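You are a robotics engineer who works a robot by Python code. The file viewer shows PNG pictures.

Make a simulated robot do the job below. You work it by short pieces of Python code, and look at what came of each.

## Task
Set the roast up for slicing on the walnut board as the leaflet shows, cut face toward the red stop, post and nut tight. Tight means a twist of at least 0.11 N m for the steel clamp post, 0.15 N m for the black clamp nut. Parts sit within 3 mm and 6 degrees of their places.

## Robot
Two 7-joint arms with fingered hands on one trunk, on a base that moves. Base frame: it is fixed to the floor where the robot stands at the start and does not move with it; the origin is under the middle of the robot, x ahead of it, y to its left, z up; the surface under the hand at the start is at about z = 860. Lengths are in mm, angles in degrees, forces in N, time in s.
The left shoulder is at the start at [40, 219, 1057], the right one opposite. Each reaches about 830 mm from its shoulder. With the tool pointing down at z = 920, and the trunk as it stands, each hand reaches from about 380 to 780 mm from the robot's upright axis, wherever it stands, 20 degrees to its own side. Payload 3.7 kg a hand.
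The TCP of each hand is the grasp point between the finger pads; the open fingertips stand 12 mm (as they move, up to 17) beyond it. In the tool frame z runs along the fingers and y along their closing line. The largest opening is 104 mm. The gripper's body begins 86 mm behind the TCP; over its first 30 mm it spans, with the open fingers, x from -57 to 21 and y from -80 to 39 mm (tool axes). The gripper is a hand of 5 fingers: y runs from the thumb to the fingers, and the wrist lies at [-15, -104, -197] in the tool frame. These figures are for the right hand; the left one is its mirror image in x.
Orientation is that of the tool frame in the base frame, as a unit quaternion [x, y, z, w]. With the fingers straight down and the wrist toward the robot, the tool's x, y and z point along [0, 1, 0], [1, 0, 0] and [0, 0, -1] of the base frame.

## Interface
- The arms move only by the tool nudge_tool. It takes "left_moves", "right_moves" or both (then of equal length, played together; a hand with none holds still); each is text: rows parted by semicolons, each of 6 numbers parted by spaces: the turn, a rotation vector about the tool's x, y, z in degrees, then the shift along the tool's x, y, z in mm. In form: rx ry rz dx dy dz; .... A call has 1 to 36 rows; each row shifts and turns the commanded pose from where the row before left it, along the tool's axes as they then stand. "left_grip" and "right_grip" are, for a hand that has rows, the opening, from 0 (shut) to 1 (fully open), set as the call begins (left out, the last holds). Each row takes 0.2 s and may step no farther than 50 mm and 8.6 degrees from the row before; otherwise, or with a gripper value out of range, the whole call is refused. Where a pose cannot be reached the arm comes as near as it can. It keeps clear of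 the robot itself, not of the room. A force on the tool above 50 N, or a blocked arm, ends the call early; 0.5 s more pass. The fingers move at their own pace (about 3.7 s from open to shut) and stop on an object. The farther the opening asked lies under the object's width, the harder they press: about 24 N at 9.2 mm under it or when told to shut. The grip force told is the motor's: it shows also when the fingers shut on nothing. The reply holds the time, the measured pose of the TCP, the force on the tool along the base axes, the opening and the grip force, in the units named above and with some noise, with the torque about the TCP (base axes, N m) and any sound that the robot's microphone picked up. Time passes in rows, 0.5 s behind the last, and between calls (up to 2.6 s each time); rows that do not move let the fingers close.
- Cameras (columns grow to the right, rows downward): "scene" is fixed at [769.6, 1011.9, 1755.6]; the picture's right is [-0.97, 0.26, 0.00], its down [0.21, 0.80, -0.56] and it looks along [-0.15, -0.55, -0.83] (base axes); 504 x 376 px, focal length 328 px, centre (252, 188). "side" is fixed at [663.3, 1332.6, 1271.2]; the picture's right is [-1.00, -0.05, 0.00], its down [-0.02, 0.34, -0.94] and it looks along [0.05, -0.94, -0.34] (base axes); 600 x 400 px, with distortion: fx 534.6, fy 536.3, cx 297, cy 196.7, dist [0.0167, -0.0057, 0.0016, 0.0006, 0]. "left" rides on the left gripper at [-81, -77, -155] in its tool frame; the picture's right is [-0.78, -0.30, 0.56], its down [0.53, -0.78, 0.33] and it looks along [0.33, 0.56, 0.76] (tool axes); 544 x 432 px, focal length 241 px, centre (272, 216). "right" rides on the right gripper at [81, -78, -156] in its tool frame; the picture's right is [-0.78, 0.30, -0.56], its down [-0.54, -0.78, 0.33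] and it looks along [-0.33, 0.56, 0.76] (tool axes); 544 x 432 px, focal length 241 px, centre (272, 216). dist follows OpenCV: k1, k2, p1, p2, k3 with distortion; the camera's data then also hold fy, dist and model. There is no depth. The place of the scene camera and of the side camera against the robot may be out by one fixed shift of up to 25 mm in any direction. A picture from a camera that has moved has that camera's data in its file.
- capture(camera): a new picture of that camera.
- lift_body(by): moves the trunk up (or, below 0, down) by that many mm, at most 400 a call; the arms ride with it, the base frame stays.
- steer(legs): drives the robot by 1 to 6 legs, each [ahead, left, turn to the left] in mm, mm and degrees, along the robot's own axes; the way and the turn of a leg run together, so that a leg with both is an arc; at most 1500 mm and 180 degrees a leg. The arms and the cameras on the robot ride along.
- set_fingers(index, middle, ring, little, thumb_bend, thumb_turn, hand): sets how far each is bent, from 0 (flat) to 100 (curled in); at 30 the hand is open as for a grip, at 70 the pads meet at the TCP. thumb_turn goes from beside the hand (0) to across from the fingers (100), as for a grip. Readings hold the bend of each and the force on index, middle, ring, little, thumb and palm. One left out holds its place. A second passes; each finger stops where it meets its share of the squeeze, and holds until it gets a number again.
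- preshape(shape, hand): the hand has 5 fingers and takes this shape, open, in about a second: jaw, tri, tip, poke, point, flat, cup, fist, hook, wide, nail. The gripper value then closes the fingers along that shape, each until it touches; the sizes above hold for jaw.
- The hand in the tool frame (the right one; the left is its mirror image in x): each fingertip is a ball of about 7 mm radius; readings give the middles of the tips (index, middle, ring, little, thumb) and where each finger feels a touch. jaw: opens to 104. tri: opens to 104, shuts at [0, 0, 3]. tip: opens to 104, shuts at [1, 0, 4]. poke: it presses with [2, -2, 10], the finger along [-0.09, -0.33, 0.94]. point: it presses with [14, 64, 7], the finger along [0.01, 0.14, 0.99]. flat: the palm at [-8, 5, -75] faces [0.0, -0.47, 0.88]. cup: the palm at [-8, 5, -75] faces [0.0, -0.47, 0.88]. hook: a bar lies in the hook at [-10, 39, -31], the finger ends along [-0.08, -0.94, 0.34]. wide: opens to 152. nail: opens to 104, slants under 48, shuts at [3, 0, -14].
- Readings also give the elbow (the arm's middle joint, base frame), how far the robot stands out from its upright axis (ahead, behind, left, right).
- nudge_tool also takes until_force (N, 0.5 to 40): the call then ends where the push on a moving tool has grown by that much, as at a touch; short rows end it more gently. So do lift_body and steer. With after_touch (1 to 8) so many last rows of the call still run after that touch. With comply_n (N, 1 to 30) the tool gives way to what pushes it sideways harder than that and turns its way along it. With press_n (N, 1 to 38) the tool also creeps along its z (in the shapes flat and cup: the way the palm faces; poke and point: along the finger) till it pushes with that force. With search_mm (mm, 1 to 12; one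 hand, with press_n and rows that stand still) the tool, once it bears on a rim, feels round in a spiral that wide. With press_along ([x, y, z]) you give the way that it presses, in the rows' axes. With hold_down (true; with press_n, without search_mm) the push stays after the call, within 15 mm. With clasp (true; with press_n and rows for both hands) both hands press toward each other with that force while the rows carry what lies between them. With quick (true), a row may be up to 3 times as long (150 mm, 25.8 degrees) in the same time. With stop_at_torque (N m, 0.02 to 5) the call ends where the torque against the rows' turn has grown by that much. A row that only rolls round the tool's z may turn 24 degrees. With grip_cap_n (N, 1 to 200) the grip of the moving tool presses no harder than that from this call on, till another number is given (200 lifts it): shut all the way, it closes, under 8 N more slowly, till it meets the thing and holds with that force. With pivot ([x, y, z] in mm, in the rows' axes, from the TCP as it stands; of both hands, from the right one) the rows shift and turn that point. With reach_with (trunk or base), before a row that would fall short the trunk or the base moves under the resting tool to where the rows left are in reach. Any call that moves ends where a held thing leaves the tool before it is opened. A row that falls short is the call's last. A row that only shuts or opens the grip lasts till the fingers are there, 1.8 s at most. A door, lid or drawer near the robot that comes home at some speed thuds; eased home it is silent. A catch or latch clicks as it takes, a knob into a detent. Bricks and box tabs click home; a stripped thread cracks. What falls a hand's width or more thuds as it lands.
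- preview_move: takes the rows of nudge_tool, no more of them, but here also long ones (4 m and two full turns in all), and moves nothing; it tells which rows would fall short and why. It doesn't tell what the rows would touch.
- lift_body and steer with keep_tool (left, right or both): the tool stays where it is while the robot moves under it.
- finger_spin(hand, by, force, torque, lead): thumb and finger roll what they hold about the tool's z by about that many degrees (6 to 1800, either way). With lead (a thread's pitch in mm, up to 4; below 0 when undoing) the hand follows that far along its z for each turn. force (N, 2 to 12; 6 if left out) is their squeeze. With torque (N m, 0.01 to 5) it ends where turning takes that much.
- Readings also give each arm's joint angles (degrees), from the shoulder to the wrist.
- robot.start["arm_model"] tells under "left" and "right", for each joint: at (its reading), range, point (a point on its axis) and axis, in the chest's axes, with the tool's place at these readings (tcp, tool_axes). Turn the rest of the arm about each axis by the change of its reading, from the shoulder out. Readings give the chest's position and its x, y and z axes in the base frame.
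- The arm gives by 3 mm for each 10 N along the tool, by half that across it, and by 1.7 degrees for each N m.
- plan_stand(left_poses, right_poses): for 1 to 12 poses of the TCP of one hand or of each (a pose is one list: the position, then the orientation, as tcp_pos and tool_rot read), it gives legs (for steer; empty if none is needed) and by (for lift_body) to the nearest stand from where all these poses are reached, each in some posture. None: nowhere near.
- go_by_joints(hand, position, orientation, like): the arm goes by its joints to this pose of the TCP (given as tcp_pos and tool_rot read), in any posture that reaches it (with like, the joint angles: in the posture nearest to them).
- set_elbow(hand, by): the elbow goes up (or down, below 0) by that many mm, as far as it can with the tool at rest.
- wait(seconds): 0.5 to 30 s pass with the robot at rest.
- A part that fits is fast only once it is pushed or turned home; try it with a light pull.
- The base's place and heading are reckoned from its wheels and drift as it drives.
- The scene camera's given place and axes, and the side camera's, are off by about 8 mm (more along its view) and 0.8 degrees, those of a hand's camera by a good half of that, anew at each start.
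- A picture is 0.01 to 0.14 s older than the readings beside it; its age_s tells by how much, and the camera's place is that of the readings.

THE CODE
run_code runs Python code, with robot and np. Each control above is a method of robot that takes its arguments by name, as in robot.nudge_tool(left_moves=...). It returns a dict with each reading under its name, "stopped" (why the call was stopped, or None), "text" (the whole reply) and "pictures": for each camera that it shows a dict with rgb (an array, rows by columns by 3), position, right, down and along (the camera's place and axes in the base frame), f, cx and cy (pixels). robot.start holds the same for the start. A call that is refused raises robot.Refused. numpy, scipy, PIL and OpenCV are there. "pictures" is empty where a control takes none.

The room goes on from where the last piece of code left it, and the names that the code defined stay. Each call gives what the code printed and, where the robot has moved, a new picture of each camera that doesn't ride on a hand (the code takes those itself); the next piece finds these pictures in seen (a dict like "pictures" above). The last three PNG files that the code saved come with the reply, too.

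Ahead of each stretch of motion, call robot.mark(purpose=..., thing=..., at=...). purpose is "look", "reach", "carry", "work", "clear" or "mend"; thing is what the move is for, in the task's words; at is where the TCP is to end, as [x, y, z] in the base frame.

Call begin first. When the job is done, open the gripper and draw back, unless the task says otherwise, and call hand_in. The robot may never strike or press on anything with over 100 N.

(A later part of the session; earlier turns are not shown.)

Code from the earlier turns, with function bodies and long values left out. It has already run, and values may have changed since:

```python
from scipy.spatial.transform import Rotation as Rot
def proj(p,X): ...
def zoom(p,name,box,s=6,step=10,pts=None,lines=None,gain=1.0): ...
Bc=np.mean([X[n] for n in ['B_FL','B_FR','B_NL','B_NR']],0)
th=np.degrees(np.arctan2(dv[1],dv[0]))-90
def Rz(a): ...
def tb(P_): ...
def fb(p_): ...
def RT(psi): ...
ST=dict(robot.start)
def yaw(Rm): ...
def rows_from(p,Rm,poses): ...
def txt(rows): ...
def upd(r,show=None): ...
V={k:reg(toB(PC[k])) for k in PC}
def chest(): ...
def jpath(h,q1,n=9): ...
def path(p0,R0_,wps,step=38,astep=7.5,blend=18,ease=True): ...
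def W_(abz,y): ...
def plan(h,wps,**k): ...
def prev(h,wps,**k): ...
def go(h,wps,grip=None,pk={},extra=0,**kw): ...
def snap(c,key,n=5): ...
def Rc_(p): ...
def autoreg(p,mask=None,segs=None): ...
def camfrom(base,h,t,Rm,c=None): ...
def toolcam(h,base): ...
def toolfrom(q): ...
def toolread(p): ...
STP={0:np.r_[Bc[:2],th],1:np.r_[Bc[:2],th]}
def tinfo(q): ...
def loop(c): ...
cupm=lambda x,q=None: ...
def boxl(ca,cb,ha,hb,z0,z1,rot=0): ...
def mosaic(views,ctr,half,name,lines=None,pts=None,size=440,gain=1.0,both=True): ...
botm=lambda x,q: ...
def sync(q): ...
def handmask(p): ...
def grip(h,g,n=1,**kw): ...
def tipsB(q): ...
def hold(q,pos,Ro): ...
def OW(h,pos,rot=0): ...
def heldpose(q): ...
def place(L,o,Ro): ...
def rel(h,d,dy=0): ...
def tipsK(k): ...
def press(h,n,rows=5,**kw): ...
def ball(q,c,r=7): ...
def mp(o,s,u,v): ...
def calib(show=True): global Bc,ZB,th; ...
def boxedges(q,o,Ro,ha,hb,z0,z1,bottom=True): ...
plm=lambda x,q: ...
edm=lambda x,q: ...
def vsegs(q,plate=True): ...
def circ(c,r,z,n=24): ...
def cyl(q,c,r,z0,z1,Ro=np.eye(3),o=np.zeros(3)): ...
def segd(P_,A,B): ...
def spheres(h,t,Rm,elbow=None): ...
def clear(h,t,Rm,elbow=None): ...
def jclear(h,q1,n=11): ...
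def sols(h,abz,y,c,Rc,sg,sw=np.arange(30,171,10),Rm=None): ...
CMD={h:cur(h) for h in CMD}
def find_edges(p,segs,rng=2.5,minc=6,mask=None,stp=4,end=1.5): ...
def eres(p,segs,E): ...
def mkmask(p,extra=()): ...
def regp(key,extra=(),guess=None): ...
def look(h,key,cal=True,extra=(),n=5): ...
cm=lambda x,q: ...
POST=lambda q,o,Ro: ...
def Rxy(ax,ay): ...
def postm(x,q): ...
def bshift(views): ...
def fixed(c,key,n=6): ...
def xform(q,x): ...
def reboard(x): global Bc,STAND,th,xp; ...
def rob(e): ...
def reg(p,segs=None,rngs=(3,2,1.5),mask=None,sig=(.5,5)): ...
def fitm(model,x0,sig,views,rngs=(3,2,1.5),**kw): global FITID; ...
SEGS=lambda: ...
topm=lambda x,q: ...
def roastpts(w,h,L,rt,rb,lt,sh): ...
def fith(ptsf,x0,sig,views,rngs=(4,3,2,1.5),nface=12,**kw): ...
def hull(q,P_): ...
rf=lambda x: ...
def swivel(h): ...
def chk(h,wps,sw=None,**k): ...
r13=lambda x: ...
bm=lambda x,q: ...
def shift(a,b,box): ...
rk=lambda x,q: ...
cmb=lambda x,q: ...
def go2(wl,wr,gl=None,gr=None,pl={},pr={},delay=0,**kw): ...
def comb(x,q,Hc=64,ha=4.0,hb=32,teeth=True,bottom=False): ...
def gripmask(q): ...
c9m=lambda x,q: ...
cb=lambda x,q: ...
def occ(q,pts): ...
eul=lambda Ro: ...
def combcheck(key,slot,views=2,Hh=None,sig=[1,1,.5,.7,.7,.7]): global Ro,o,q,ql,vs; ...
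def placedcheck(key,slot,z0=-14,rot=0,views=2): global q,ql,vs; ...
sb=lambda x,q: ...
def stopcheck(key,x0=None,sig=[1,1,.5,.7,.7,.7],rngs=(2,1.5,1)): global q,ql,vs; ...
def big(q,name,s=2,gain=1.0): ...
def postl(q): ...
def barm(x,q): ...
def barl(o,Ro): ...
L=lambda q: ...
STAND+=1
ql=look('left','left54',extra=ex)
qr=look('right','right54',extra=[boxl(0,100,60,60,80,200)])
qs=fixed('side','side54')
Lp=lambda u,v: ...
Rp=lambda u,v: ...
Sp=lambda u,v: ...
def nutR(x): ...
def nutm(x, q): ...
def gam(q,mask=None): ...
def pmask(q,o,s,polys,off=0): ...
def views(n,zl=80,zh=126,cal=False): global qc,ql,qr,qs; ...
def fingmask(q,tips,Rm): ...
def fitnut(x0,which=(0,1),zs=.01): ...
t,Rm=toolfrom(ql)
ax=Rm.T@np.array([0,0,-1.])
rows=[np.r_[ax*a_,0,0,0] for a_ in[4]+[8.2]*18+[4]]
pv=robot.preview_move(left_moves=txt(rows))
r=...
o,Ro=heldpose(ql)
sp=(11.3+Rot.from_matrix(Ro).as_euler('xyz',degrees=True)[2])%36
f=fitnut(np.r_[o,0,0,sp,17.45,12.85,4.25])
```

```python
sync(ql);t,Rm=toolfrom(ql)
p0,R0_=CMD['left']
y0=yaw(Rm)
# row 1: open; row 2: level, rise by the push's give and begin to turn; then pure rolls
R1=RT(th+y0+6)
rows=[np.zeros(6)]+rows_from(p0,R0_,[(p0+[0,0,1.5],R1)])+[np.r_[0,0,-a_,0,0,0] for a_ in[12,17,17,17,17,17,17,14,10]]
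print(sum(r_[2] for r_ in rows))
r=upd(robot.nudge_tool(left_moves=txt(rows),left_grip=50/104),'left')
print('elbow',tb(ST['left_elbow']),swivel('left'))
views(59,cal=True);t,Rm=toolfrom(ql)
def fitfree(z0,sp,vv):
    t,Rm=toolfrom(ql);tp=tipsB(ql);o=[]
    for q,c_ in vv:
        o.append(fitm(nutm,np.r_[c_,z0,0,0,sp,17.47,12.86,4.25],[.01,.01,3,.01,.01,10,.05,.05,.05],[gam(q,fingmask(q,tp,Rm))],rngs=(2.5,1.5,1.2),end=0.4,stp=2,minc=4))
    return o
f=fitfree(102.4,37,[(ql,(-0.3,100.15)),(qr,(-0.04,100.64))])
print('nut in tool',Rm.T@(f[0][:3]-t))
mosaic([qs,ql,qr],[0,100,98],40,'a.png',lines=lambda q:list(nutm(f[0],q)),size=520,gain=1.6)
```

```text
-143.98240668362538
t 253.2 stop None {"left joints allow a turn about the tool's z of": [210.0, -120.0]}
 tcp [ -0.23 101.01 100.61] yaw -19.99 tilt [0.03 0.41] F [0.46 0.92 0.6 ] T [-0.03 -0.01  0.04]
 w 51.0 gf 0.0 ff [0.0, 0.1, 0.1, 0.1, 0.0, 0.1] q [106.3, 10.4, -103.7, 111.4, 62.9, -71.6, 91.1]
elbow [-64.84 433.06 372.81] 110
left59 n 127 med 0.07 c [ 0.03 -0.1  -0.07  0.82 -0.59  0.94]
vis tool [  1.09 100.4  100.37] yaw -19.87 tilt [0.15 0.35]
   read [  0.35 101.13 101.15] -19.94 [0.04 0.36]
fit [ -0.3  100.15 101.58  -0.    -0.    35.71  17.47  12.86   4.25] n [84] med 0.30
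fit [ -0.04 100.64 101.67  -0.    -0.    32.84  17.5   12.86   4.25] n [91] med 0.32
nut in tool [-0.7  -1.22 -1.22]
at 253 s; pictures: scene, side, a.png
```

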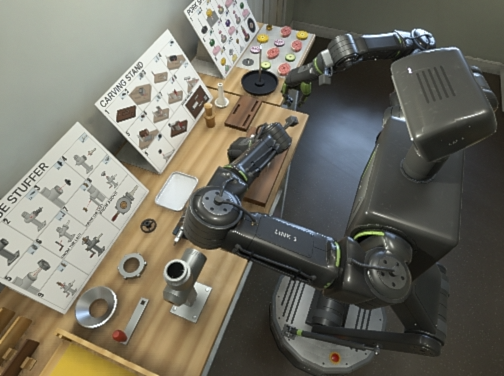

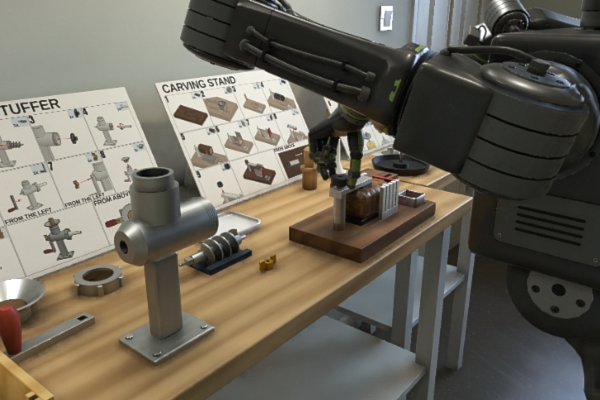

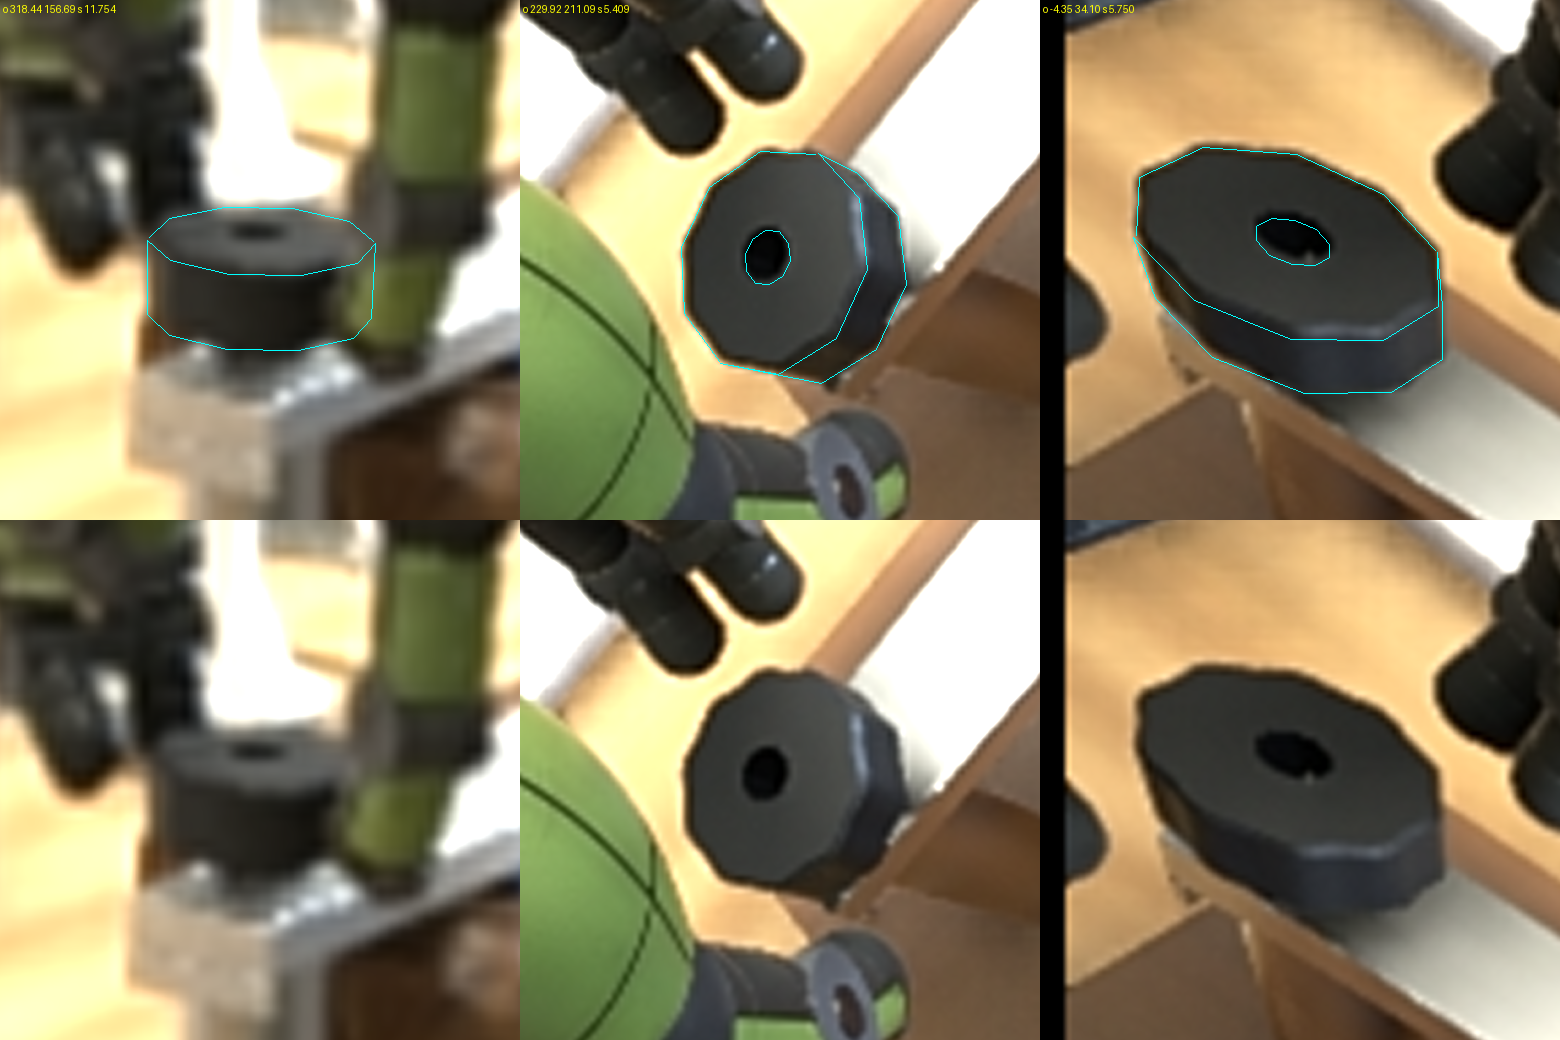

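```python
def stroke(n,d,cap_=12,tq=0.13,steps=[4]+[8]*17+[4]):
    upd(robot.nudge_tool(left_moves=txt([np.r_[0,0,0,d]]+[np.zeros(6)]*2),left_grip=0.15,grip_cap_n=cap_),'left')
    r=upd(robot.nudge_tool(left_moves=txt([np.r_[0,0,a_,0,0,0] for a_ in steps]),pivot=[0,1.1,0],press_n=3,comply_n=2,stop_at_torque=tq),'left')
    print(ST['left_touch'],'elbow',tb(ST['left_elbow']))
    views(n);t,Rm=toolfrom(ql);o=t+Rm@[0,1.1,-2.6]
    f=fitnut(np.r_[o,0,0,(yaw(Rm)+19.4)%36,17.45,12.85,4.25],which=(0,))
    bshift([qs,dict(qr,mask=V['right54']['mask'])])
    mosaic([qs,ql,qr],[0,90,90],50,'a.png',lines=lambda q:list(nutm(f[0],q))+barl(np.array([.5,100.6,80]),Rz(180)),size=520,gain=1.5)
    return r
r=stroke(60,[-0.4,-1.8,1.2])
```

```text
t 254.3 stop None {'left_mean force': [0.47, -1.06, 0.76], 'left_touch': [[-6.2, 16.4, 3.1], [6.1, 15.2, 2.9], None, None, [0.4, -14.8, 2.1]], 'right_mean force': [-0.34, 0.33, -0.27], "left joints allow a turn about the tool's z of": [220.0, -120.0]}
 tcp [ -0.83 100.11  99.81] yaw -19.99 tilt [0.03 0.41] F [ 0.96 -1.04  0.1 ] T [-0.01 -0.01  0.  ]
 w 29.6 gf 12.2 ff [5.0, 5.2, 0.1, 0.0, 8.4, 0.0] q [106.2, 10.4, -103.7, 111.8, 62.7, -71.8, 91.5]
t 258.6 stop None {'left_touch': [[-7.3, 15.7, 3.3], [5.7, 16.1, 3.4], None, None, [-0.2, -15.6, 1.6]], "left joints allow a turn about the tool's z of": [70.0, -260.0]}
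 tcp [ 0.34 99.82 98.51] yaw 196.09 tilt [-0.28  0.22] F [-1.93  0.86  3.4 ] T [0.06 0.02 0.06]
 w 29.0 gf 12.0 ff [5.6, 5.7, 0.0, 0.0, 10.1, 0.0] q [87.2, -2.8, -82.8, 55.9, 120.4, -101.8, -98.2]
[[-7.3, 15.7, 3.3], [5.7, 16.1, 3.4], None, None, [-0.2, -15.6, 1.6]] elbow [-57.2  358.85 277.21]
left60 n 97 med 0.11 c [-0.05  0.01 -0.1   1.11 -0.05 -0.76]
vis tool [  0.91 100.2   99.24] yaw -163.84 tilt [-0.28  0.24]
   read [ 0.36 98.86 99.37] 196.06 [-0.28  0.19]
fit [  0.05  99.31 101.84   4.78  -1.13  35.93  17.48  12.88   4.25] n [56] med 0.16
in tool [ 0.6   1.08 -2.6 ]
fit [0.07 0.19 0.  ] n [88, 104] med 0.06
at 259 s; pictures: scene, side, a.png
```

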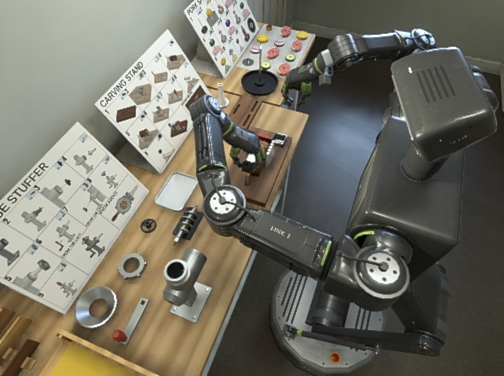

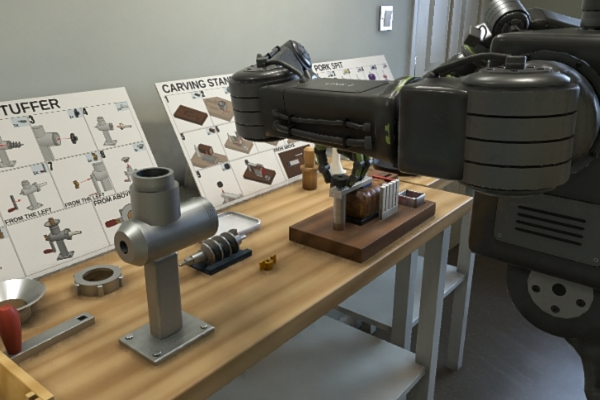

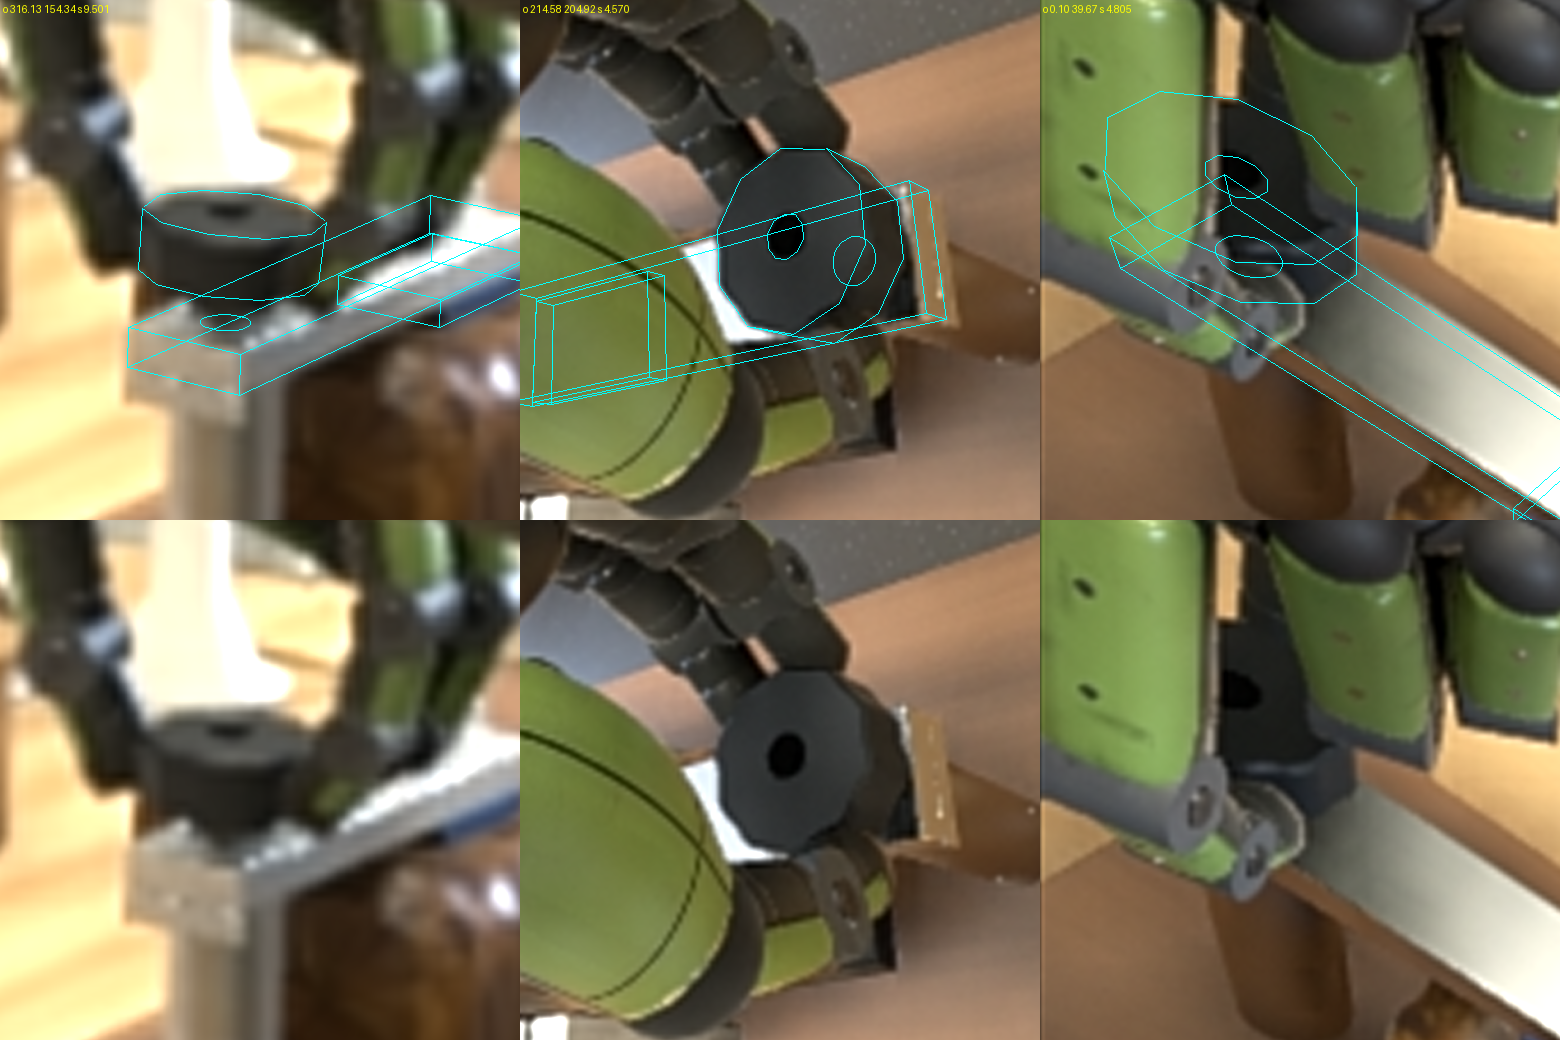

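```python
def back(n,z0,up=0.8,steps=[8,14,18,18,18,18,18,18,14],sp=36):
    rows=[np.zeros(6),np.r_[0,0,-steps[0],0,0,-up]]+[np.r_[0,0,-a_,0,0,0] for a_ in steps[1:]]
    r=upd(robot.nudge_tool(left_moves=txt(rows),left_grip=50/104,pivot=[0,1.1,0]),'left')
    print('elbow',tb(ST['left_elbow']),swivel('left'))
    views(n);t,Rm=toolfrom(ql)
    f=fitfree(z0,sp,[(ql,(-0.3,100.15)),(qr,(-0.04,100.64))])
    g=fitnut(np.r_[f[0][:2],f[1][2],f[0][3:]],which=(0,))
    d=Rm.T@(g[0][:3]-t);print('nut in tool',d)
    mosaic([qs,ql,qr],[0,100,95],40,'a.png',lines=lambda q:list(nutm(f[0],q)),size=520,gain=1.6)
    return d
d=back(61,100.8)
```

```text
t 261.9 stop None {"left joints allow a turn about the tool's z of": [220.0, -120.0]}
 tcp [-1.01 99.14 98.11] yaw -19.78 tilt [0.05 0.25] F [-0.81  0.29  0.4 ] T [-0.03  0.05 -0.03]
 w 50.2 gf 0.1 ff [0.0, 0.0, 0.1, 0.0, 0.0, 0.1] q [96.7, 11.8, -95.0, 111.7, 57.7, -80.4, 86.7]
elbow [-57.31 442.23 324.91] 98
left61 n 128 med 0.07 c [ 0.02 -0.1   0.04  0.57  0.51  0.51]
vis tool [-1.03 99.37 97.5 ] yaw -19.80 tilt [0.07 0.29]
   read [-1.02 99.07 98.14] -19.79 [-0.01  0.22]
fit [ -0.3  100.15 101.07  -0.    -0.    36.22  17.48  12.87   4.25] n [83] med 0.32
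fit [ -0.04 100.64 101.87  -0.     0.    37.02  17.48  12.87   4.25] n [93] med 0.15
fit [ -0.51  99.56 101.87  -0.16   0.54  35.81  17.47  12.88   4.24] n [82] med 0.13
in tool [ 0.38  0.42 -4.37]
nut in tool [ 0.38  0.42 -4.37]
at 262 s; pictures: scene, side, a.png
```

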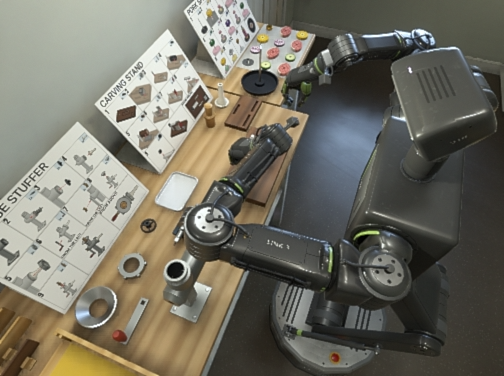

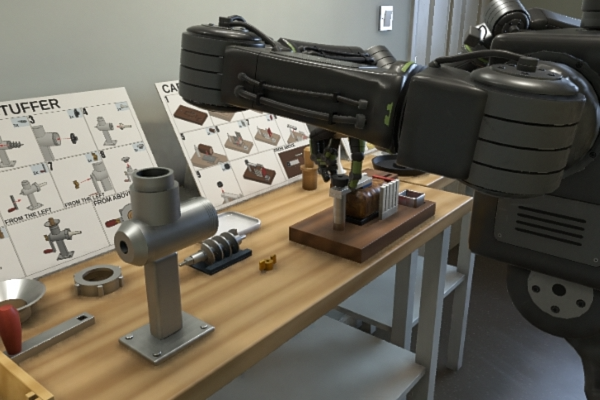

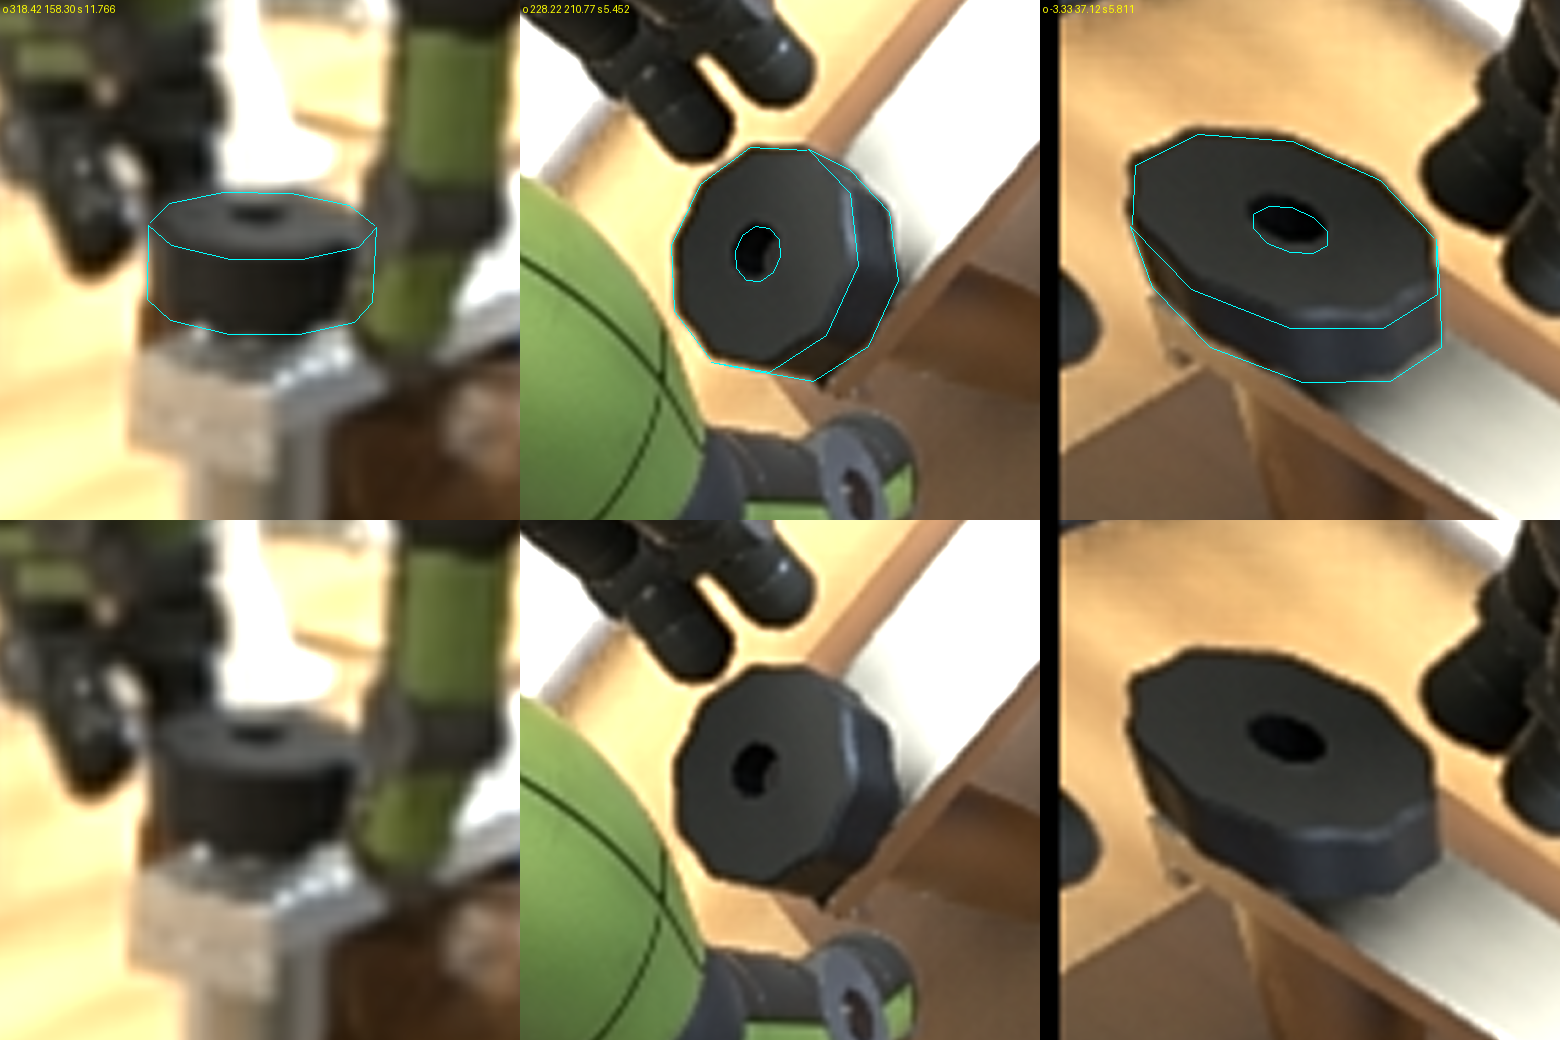

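```python
c,Rc=chest()
for y in(-20,-45,-70,-100,-130,-164):
    print(y,[(int(s[0]),np.round(tb(s[2])).astype(int).tolist()) for s in sols('left',(0,100.6,97),y,c,Rc,-1) if s[0] in(70,80,90,100)])
e=tb(ST['left_elbow'])
zoom(qs,'a.png',(100,0,400,230),s=4,step=20,pts=[e],lines=list(cyl(qs,e[:2],50,e[2]-55,e[2]+55))+list(cyl(qs,(9,496),28,130,202)))
qc=fixed('scene','scene61')
zoom(qc,'b.png',(130,160,290,320),s=5,step=20,pts=[e],lines=list(cyl(qc,e[:2],50,e[2]-55,e[2]+55))+list(cyl(qc,(9,496),28,130,202)))
```

```text
-20 [(70, [-64, 430, 210]), (80, [-57, 439, 251]), (90, [-55, 441, 293]), (100, [-58, 439, 335])]
-45 [(70, [-70, 466, 211]), (80, [-64, 475, 251]), (90, [-62, 479, 293]), (100, [-65, 476, 335])]
-70 [(70, [-72, 482, 214]), (80, [-68, 491, 253]), (90, [-66, 494, 293]), (100, [-68, 491, 333])]
-100 [(70, [-67, 467, 222]), (80, [-63, 476, 257]), (90, [-62, 479, 293]), (100, [-64, 476, 329])]
-130 [(70, [-58, 423, 234]), (80, [-55, 430, 263]), (90, [-54, 433, 293]), (100, [-56, 430, 323])]
-164 [(70, [-59, 354, 249]), (80, [-56, 359, 270]), (90, [-55, 361, 293]), (100, [-56, 360, 315])]
at 262 s; pictures: a.png, b.png
```

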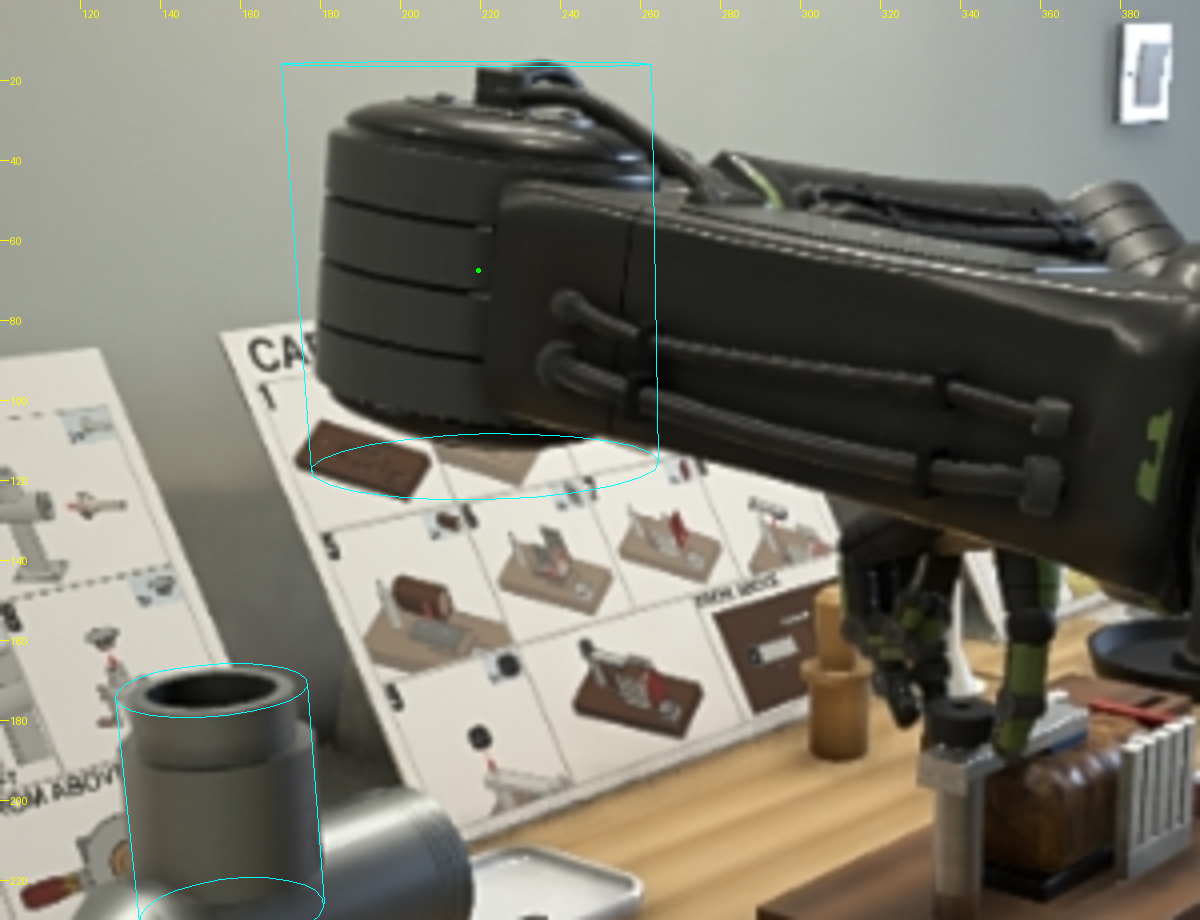

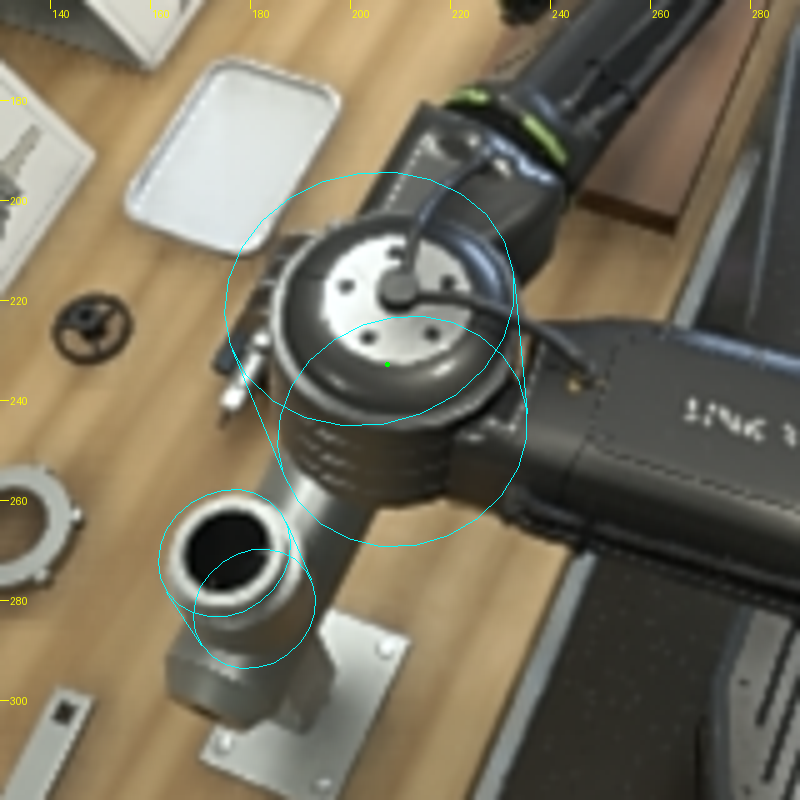

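```python
for da,db,dz in[(0,0,0),(0,0,55),(0,-60,0),(0,-90,0),(-20,-70,0),(-15,-100,0)]:
    c2=c+Rz(th)@[da,db,dz];o=[]
    for sw in(60,70,80,90):
        best=1e9
        for y in range(-10,-171,-20):
            for s in sols('left',(0,100.6,97),y,c2,Rc,-1,sw=np.array([sw])):
                e=tb(s[2]);dh=np.hypot(*(e[:2]-[9,496]))-28-50;dv=e[2]-52-202
                best=min(best,np.hypot(max(dh,0),max(dv,0)) if max(dh,dv)>0 else max(dh,dv))
        o.append((sw,round(best)))
    print(da,db,dz,o,[(y,[int(s[0]) for s in sols('left',(0,100.6,98),y,c2,Rc,-1)][:1]) for y in(16,0,-20,-164,-180,-200)])
```

```text
0 0 0 [(60, 14), (70, 3), (80, -2), (90, 39)] [(16, [90]), (0, [80]), (-20, [50]), (-164, [70]), (-180, [90]), (-200, [120])]
0 0 55 [(60, 25), (70, 11), (80, 23), (90, 63)] [(16, [80]), (0, [60]), (-20, [30]), (-164, [60]), (-180, [80]), (-200, [100])]
0 -60 0 [(60, 34), (70, 22), (80, 16), (90, 41)] [(16, [90]), (0, [80]), (-20, [50]), (-164, [70]), (-180, [90]), (-200, [110])]
0 -90 0 [(60, 46), (70, 34), (80, 28), (90, 47)] [(16, [90]), (0, [70]), (-20, [50]), (-164, [70]), (-180, [90]), (-200, [110])]
-20 -70 0 [(60, 55), (70, 44), (80, 38), (90, 53)] [(16, [90]), (0, [70]), (-20, [40]), (-164, [70]), (-180, [90]), (-200, [110])]
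-15 -100 0 [(60, 62), (70, 52), (80, 46), (90, 59)] [(16, [90]), (0, [70]), (-20, [40]), (-164, [70]), (-180, [90]), (-200, [110])]
at 262 s; pictures: none, as the robot has not moved
```

```python
r=upd(robot.steer(legs=[[-19,-71,0]],keep_tool='both',until_force=5),'left');upd(r,'right');print(tb(chest()[0]),tb(ST['left_elbow']))
STAND+=1;STP[STAND]=np.r_[Bc[:2],th]
def views(n,zl=80,zh=110,cal=False):
    global ql,qr,qs,qc
    ql=look('left','left%d'%n,cal=cal,extra=[boxl(0,100,22,22,zl,zh)]);qs=fixed('side','side%d'%n)
    qr=look('right','right%d'%n,cal=cal,extra=[boxl(0,100,60,60,80,200)])
views(62,cal=True);t,Rm=toolfrom(ql)
f=fitfree(101,36,[(ql,(-0.3,100.15)),(qr,(-0.04,100.64))])
g=fitnut(f[0],which=(0,));d=Rm.T@(g[0][:3]-t)
print(bshift([qs]))
mosaic([qs,ql,qr],[0,100,95],40,'a.png',lines=lambda q:list(nutm(g[0],q)),size=520,gain=1.6,both=False)
```

```text
t 264.2 stop None {}
 tcp [ -0.92 100.42  98.01] yaw -19.63 tilt [-0.29  0.37] F [ 0.55  0.26 -0.6 ] T [ 0.   -0.02  0.03]
 w 50.2 gf 0.1 ff [0.0, 0.0, 0.1, 0.0, 0.0, 0.0] q [97.2, 24.9, -96.1, 117.5, 57.9, -76.3, 80.5]
t 264.2 stop None {}
 tcp [ -73.28 -134.63  174.41] yaw -0.34 tilt [ 0.3  -0.16] F [ 0.49  0.34 -0.1 ] T [-0.01  0.03  0.01]
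 w 13.6 gf 0.1 ff [0.0, 0.1, 0.1, 0.0, 0.0, 0.1] q [133.5, 71.6, -116.1, 140.2, -104.4, 74.9, -111.4]
[-438.79  118.9   289.31] [-94.56 439.58 325.71]
left62 n 128 med 0.06 c [ 0.09 -0.04  0.01  1.76 -0.66  0.07]
vis tool [-1.18 99.34 97.29] yaw -19.71 tilt [-0.12  0.35]
   read [ -0.92 101.07  97.99] -19.66 [-0.21  0.37]
right62 n 103 med 0.04 c [-0.03  0.    0.04 -0.55 -0.25  1.28]
vis tool [ -72.75 -133.95  173.27] yaw -0.49 tilt [ 0.31 -0.08]
   read [ -73.41 -134.04  174.49] -0.44 [ 0.32 -0.09]
fit [ -0.3  100.15 101.38  -0.     0.    35.74  17.46  12.86   4.25] n [84] med 0.18
fit [ -0.04 100.64 101.66  -0.    -0.    35.85  17.49  12.86   4.25] n [96] med 0.24
fit [ -0.16 100.03 101.38  -0.02   0.65  36.2   17.48  12.86   4.25] n [83] med 0.12
in tool [ 1.01  0.72 -4.08]
fit [-0.42  0.05 -0.06] n [89] med 0.12
[-0.42  0.05 -0.06]
at 264 s; pictures: scene, side, a.png
```

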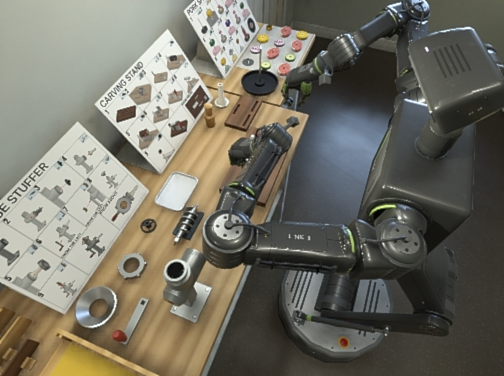

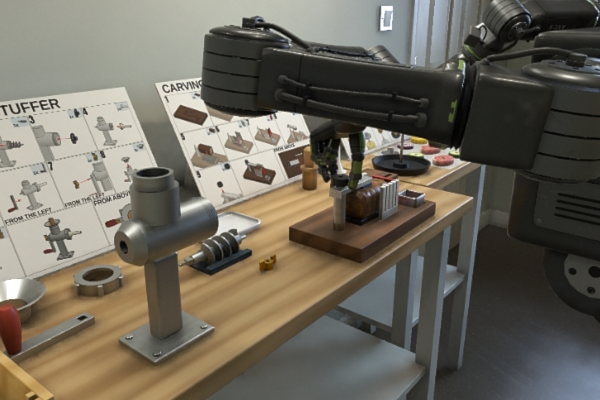

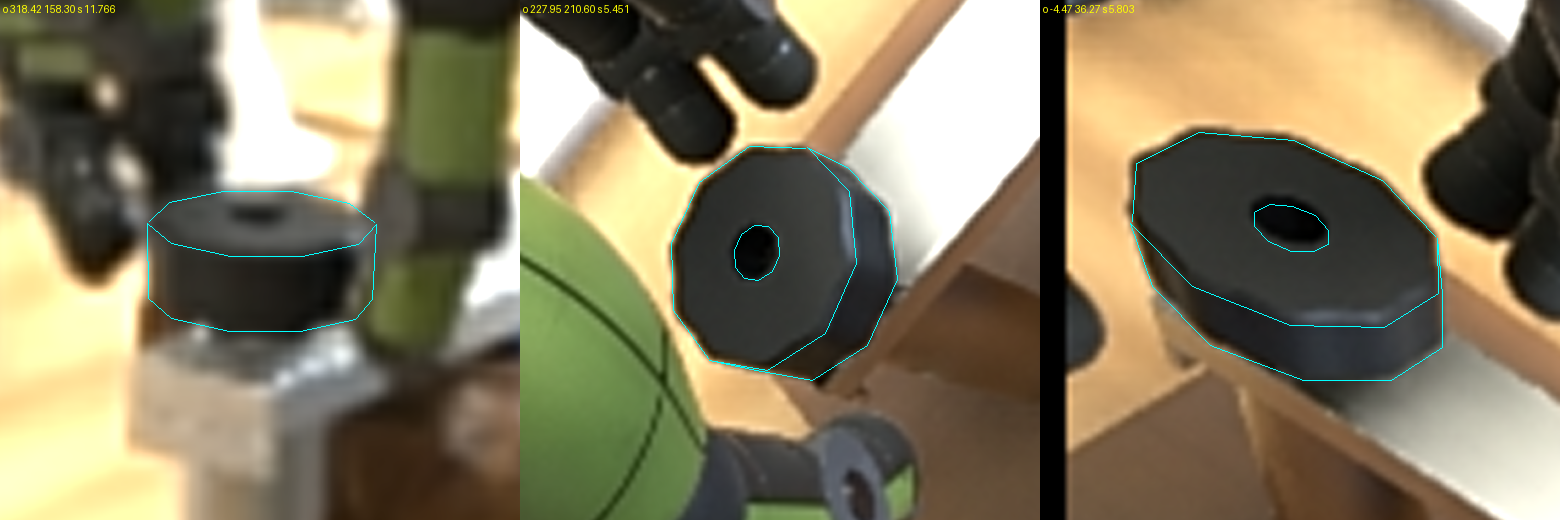

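```python
def holez(k):
    q=V[k];c=proj(q,np.array([0,100.6,101.5]));u,v=int(c[0]),int(c[1])
    pr=q['rgb'][v-8:v+18,u-1:u+2].mean((1,2));print(k,np.round(pr).astype(int).tolist())
for k in['side56','side57','side58','side59','side60','side61','side62']: holez(k)
mosaic([V[k] for k in['side57','side58','side60','side62']],[0,100,92],24,'a.png',size=390,gain=1.8,both=False,pts=[[0,100.6,101.5],[0,100.6,80]])
```

```text
side56 [70, 33, 22, 54, 52, 35, 20, 18, 18, 19, 19, 19, 25, 43, 60, 65, 70, 66, 74, 90, 92, 95, 120, 101, 97, 96]
side57 [197, 191, 186, 185, 150, 69, 31, 23, 56, 48, 25, 19, 19, 19, 20, 19, 19, 34, 42, 46, 61, 74, 111, 101, 97, 96]
side58 [199, 192, 188, 185, 156, 83, 45, 20, 49, 55, 50, 29, 22, 22, 22, 23, 22, 20, 33, 47, 68, 80, 109, 98, 95, 93]
side59 [198, 193, 188, 185, 164, 91, 51, 23, 55, 59, 44, 23, 18, 19, 19, 19, 19, 20, 34, 47, 64, 78, 114, 100, 96, 96]
side60 [198, 191, 186, 182, 158, 93, 57, 22, 42, 59, 60, 33, 21, 22, 22, 22, 22, 22, 30, 42, 58, 69, 100, 99, 96, 95]
side61 [196, 189, 182, 180, 167, 99, 58, 22, 44, 59, 43, 22, 18, 19, 19, 19, 18, 23, 45, 47, 58, 72, 113, 101, 97, 96]
side62 [195, 190, 184, 181, 165, 98, 58, 22, 43, 59, 43, 22, 19, 20, 20, 19, 18, 24, 51, 49, 58, 72, 113, 102, 98, 97]
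at 264 s; pictures: a.png
```

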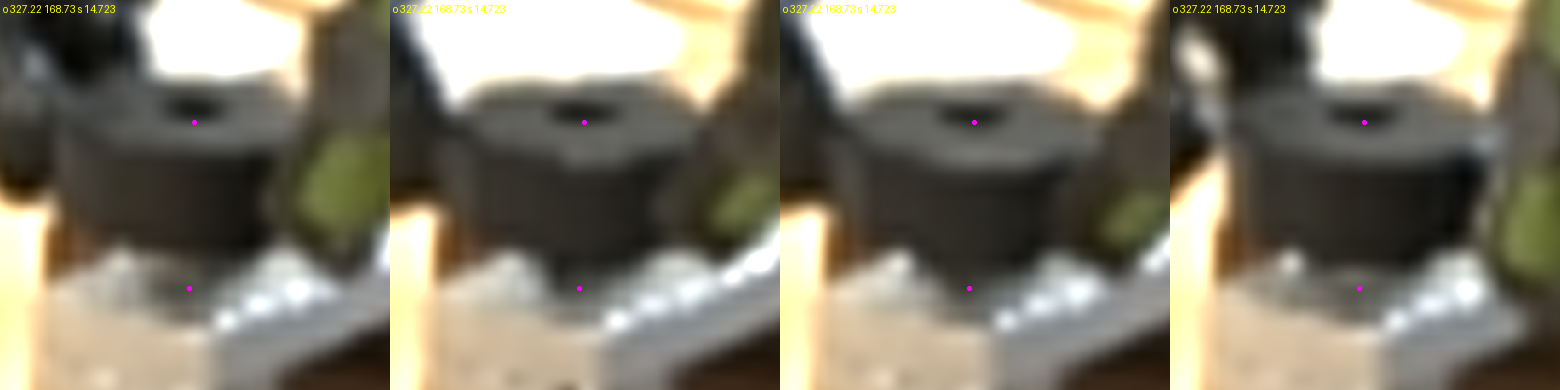

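```python
calib(False)
def corrd(d):
    d=np.array(d);d=d-np.array([81,79,154.])/81*0  # left camera estimate at the fitted height
    return np.clip(d-[0.1,1.1,-2.7],-3,3)
z0=101.4;n=63
for k in range(2):
    r=stroke(n,corrd(d),steps=[4.5]+[9]*15+[4.5]);n+=1
    if r['stopped']: break
    z0-=0.5
    rows=[np.zeros(6),np.r_[0,0,-8,0,0,-1.6]]+[np.r_[0,0,-a_,0,0,0] for a_ in[14,18,18,18,18,18,18,14]]
    r=upd(robot.nudge_tool(left_moves=txt(rows),left_grip=50/104,pivot=[0,1.1,0]),'left');print('elbow',tb(ST['left_elbow']),swivel('left'))
    views(n);n+=1;t,Rm=toolfrom(ql)
    f=fitfree(z0,36,[(ql,(-0.2,100.1)),(qr,(-0.04,100.64))]);g=fitnut(f[0],which=(0,));d=Rm.T@(g[0][:3]-t)
    mosaic([qs,ql,qr],[0,90,90],50,'a.png',lines=lambda q:list(nutm(g[0],q)),size=520,gain=1.6,both=False)
    if r['stopped'] or np.abs(d-[0,1.1,-2.7]).max()>3.5: break
```

```text
L [  0.27  -0.56   0.34  -0.07   0.59 -11.31] R [-0.22  0.25 -0.36  1.35 -1.61 -7.89] z 888.54 {0: array([561.29, 330.28, -35.6 ]), 1: array([565.62, 332.34, -34.99]), 2: array([564.61, 333.37, -34.65]), 3: array([564.81, 332.92, -34.5 ]), 4: array([565.73, 333.73, -34.44])}
t 265.3 stop None {'left_mean force': [0.65, -1.28, 0.43], 'left_touch': [[-6.4, 15.8, 3.8], [8.6, 17.2, 3.8], None, None, [-0.7, -14.1, 3.1]], 'right_mean force': [0.06, 0.1, -0.17], "left joints allow a turn about the tool's z of": [220.0, -140.0]}
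 tcp [-0.17 99.04 98.76] yaw -19.67 tilt [-0.29  0.37] F [ 2.1  -1.47  0.2 ] T [-0.   -0.01 -0.02]
 w 28.8 gf 8.5 ff [3.2, 4.0, 0.0, 0.0, 5.5, 0.1] q [97.4, 25.0, -95.9, 117.7, 58.1, -76.4, 80.5]
t 269.0 stop None {'left_touch': [[-6.7, 15.4, 3.9], [7.5, 15.6, 3.8], None, None, [0.8, -15.8, 2.7]], "left joints allow a turn about the tool's z of": [70.0, -260.0]}
 tcp [  0.9  101.71  97.66] yaw 196.46 tilt [-0.22  0.08] F [-0.12  2.47  3.3 ] T [0.04 0.   0.02]
 w 27.5 gf 11.8 ff [4.7, 5.9, 0.0, 0.0, 11.8, 0.1] q [85.5, 7.9, -79.9, 62.8, 118.3, -105.5, -100.3]
[[-6.7, 15.4, 3.9], [7.5, 15.6, 3.8], None, None, [0.8, -15.8, 2.7]] elbow [-75.1  348.85 266.76]
left63 n 99 med 0.09 c [ 0.02 -0.03 -0.02 -0.39 -0.39 -0.17]
vis tool [  0.26 101.66  98.92] yaw -163.52 tilt [-0.22  0.06]
   read [  0.62 101.84  98.38] 196.46 [-0.19  0.07]
right63 n 103 med 0.05 c [-0.05 -0.01  0.05 -0.26  0.78 -0.89]
vis tool [ -72.48 -134.21  172.77] yaw -0.48 tilt [ 0.3  -0.12]
   read [ -71.14 -134.29  172.58] -0.42 [ 0.33 -0.14]
fit [  0.37 100.26 101.53   0.92   0.25  35.87  17.5   12.87   4.25] n [47] med 0.16
in tool [ 1.36  0.3  -2.61]
fit [-0.01  0.07  0.03] n [89, 107] med 0.07
t 272.3 stop None {"left joints allow a turn about the tool's z of": [220.0, -140.0]}
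 tcp [ -1.94 100.73  98.56] yaw -19.56 tilt [-0.09  0.07] F [ 0.09 -0.3  -0.4 ] T [0. 0. 0.]
 w 49.6 gf 0.0 ff [0.0, 0.0, 0.1, 0.0, 0.0, 0.0] q [93.0, 25.8, -91.1, 118.0, 56.5, -79.9, 78.2]
elbow [-92.52 444.46 301.16] 92
left64 n 129 med 0.07 c [ 0.05 -0.08  0.08  0.59  0.59 -0.01]
vis tool [ -1.86 100.44  98.63] yaw -19.60 tilt [-0.03  0.12]
   read [ -1.5  100.28  98.93] -19.54 [-0.12  0.05]
right64 n 101 med 0.04 c [-0.06 -0.01  0.05 -0.26  0.8  -0.83]
vis tool [ -72.65 -134.55  172.71] yaw -0.49 tilt [ 0.3  -0.11]
   read [ -71.31 -134.58  172.57] -0.42 [ 0.33 -0.13]
fit [ -0.2  100.1  100.49  -0.    -0.    33.9   17.47  12.86   4.25] n [78] med 0.28
fit [ -0.04 100.64 100.74  -0.    -0.    35.62  17.49  12.86   4.25] n [97] med 0.22
fit [  0.05  99.76 100.49   0.19   0.46  35.68  17.52  12.86   4.24] n [76] med 0.11
in tool [ 0.    2.03 -1.86]
t 273.4 stop None {'left_mean force': [0.4, -0.82, 0.38], 'left_touch': [[-8.3, 16.9, 3.3], [7.4, 15.9, 3.4], None, None, [0.7, -16.0, 2.2]], 'right_mean force': [0.19, 0.16, 0.11], "left joints allow a turn about the tool's z of": [220.0, -140.0]}
 tcp [ -0.01 101.09  96.86] yaw -19.81 tilt [-0.11  0.23] F [0.38 0.5  1.2 ] T [0.   0.   0.02]
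 w 29.0 gf 11.9 ff [5.2, 4.3, 0.0, 0.1, 9.0, 0.1] q [92.9, 25.5, -91.1, 117.6, 56.4, -79.8, 77.9]
t 277.2 stop None {'left_touch': [[-6.9, 16.3, 4.6], [6.8, 15.4, 4.8], None, None, [0.3, -15.9, 3.0]], "left joints allow a turn about the tool's z of": [70.0, -260.0]}
 tcp [  1.66 100.78  96.06] yaw 196.05 tilt [-0.29 -0.14] F [-1.4  -0.96  2.8 ] T [-0.    0.04  0.02]
 w 27.5 gf 11.9 ff [6.0, 6.5, 0.0, 0.1, 10.7, 0.0] q [84.3, 7.4, -77.5, 62.2, 116.4, -107.0, -100.2]
[[-6.9, 16.3, 4.6], [6.8, 15.4, 4.8], None, None, [0.3, -15.9, 3.0]] elbow [-73.24 344.55 259.36]
left65 n 99 med 0.08 c [-0.03 -0.05 -0.11  0.15 -0.72 -0.2 ]
vis tool [  0.86 100.73  97.06] yaw -163.77 tilt [-0.4 -0.1]
   read [  1.32 100.42  96.71] 196.12 [-0.36 -0.1 ]
right65 n 103 med 0.04 c [-0.05 -0.01  0.05 -0.27  0.69 -0.85]
vis tool [ -72.85 -134.18  172.93] yaw -0.47 tilt [ 0.31 -0.12]
   read [ -71.59 -134.31  172.74] -0.41 [ 0.34 -0.14]
fit [ 0.24 99.77 99.67  0.57  0.43 35.42 17.54 12.88  4.26] n [54] med 0.14
in tool [ 0.75  0.88 -2.6 ]
fit [-0.01  0.06  0.03] n [87, 107] med 0.07
t 281.1 stop None {"left joints allow a turn about the tool's z of": [220.0, -140.0]}
 tcp [-0.23 99.48 96.46] yaw -19.92 tilt [0.21 0.27] F [-0.25 -0.17  0.5 ] T [-0.03  0.01 -0.01]
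 w 50.4 gf 0.0 ff [0.1, 0.1, 0.0, 0.1, 0.0, 0.0] q [92.9, 25.4, -90.8, 117.7, 56.3, -80.2, 77.9]
elbow [-91.16 444.06 296.86] 92
left66 n 128 med 0.05 c [-0.01 -0.09 -0.04  1.22  0.37 -0.22]
vis tool [-0.72 99.52 95.61] yaw -19.80 tilt [0.26 0.21]
   read [ 0.14 99.81 96.1 ] -19.87 [0.19 0.18]
right66 n 103 med 0.05 c [-0.05 -0.02  0.05 -0.3   0.76 -0.89]
vis tool [ -72.75 -134.22  172.8 ] yaw -0.47 tilt [ 0.3  -0.11]
   read [ -71.4  -134.34  172.63] -0.41 [ 0.33 -0.13]
fit [ -0.2  100.1  100.01  -0.    -0.    35.27  17.47  12.86   4.25] n [85] med 0.14
fit [ -0.04 100.64 100.4   -0.    -0.    34.63  17.46  12.86   4.25] n [94] med 0.25
fit [ -0.1  100.   100.01  -0.24   0.31  35.38  17.5   12.86   4.25] n [86] med 0.10
in tool [ 0.68  0.43 -4.39]
at 281 s; pictures: scene, side, a.png
```

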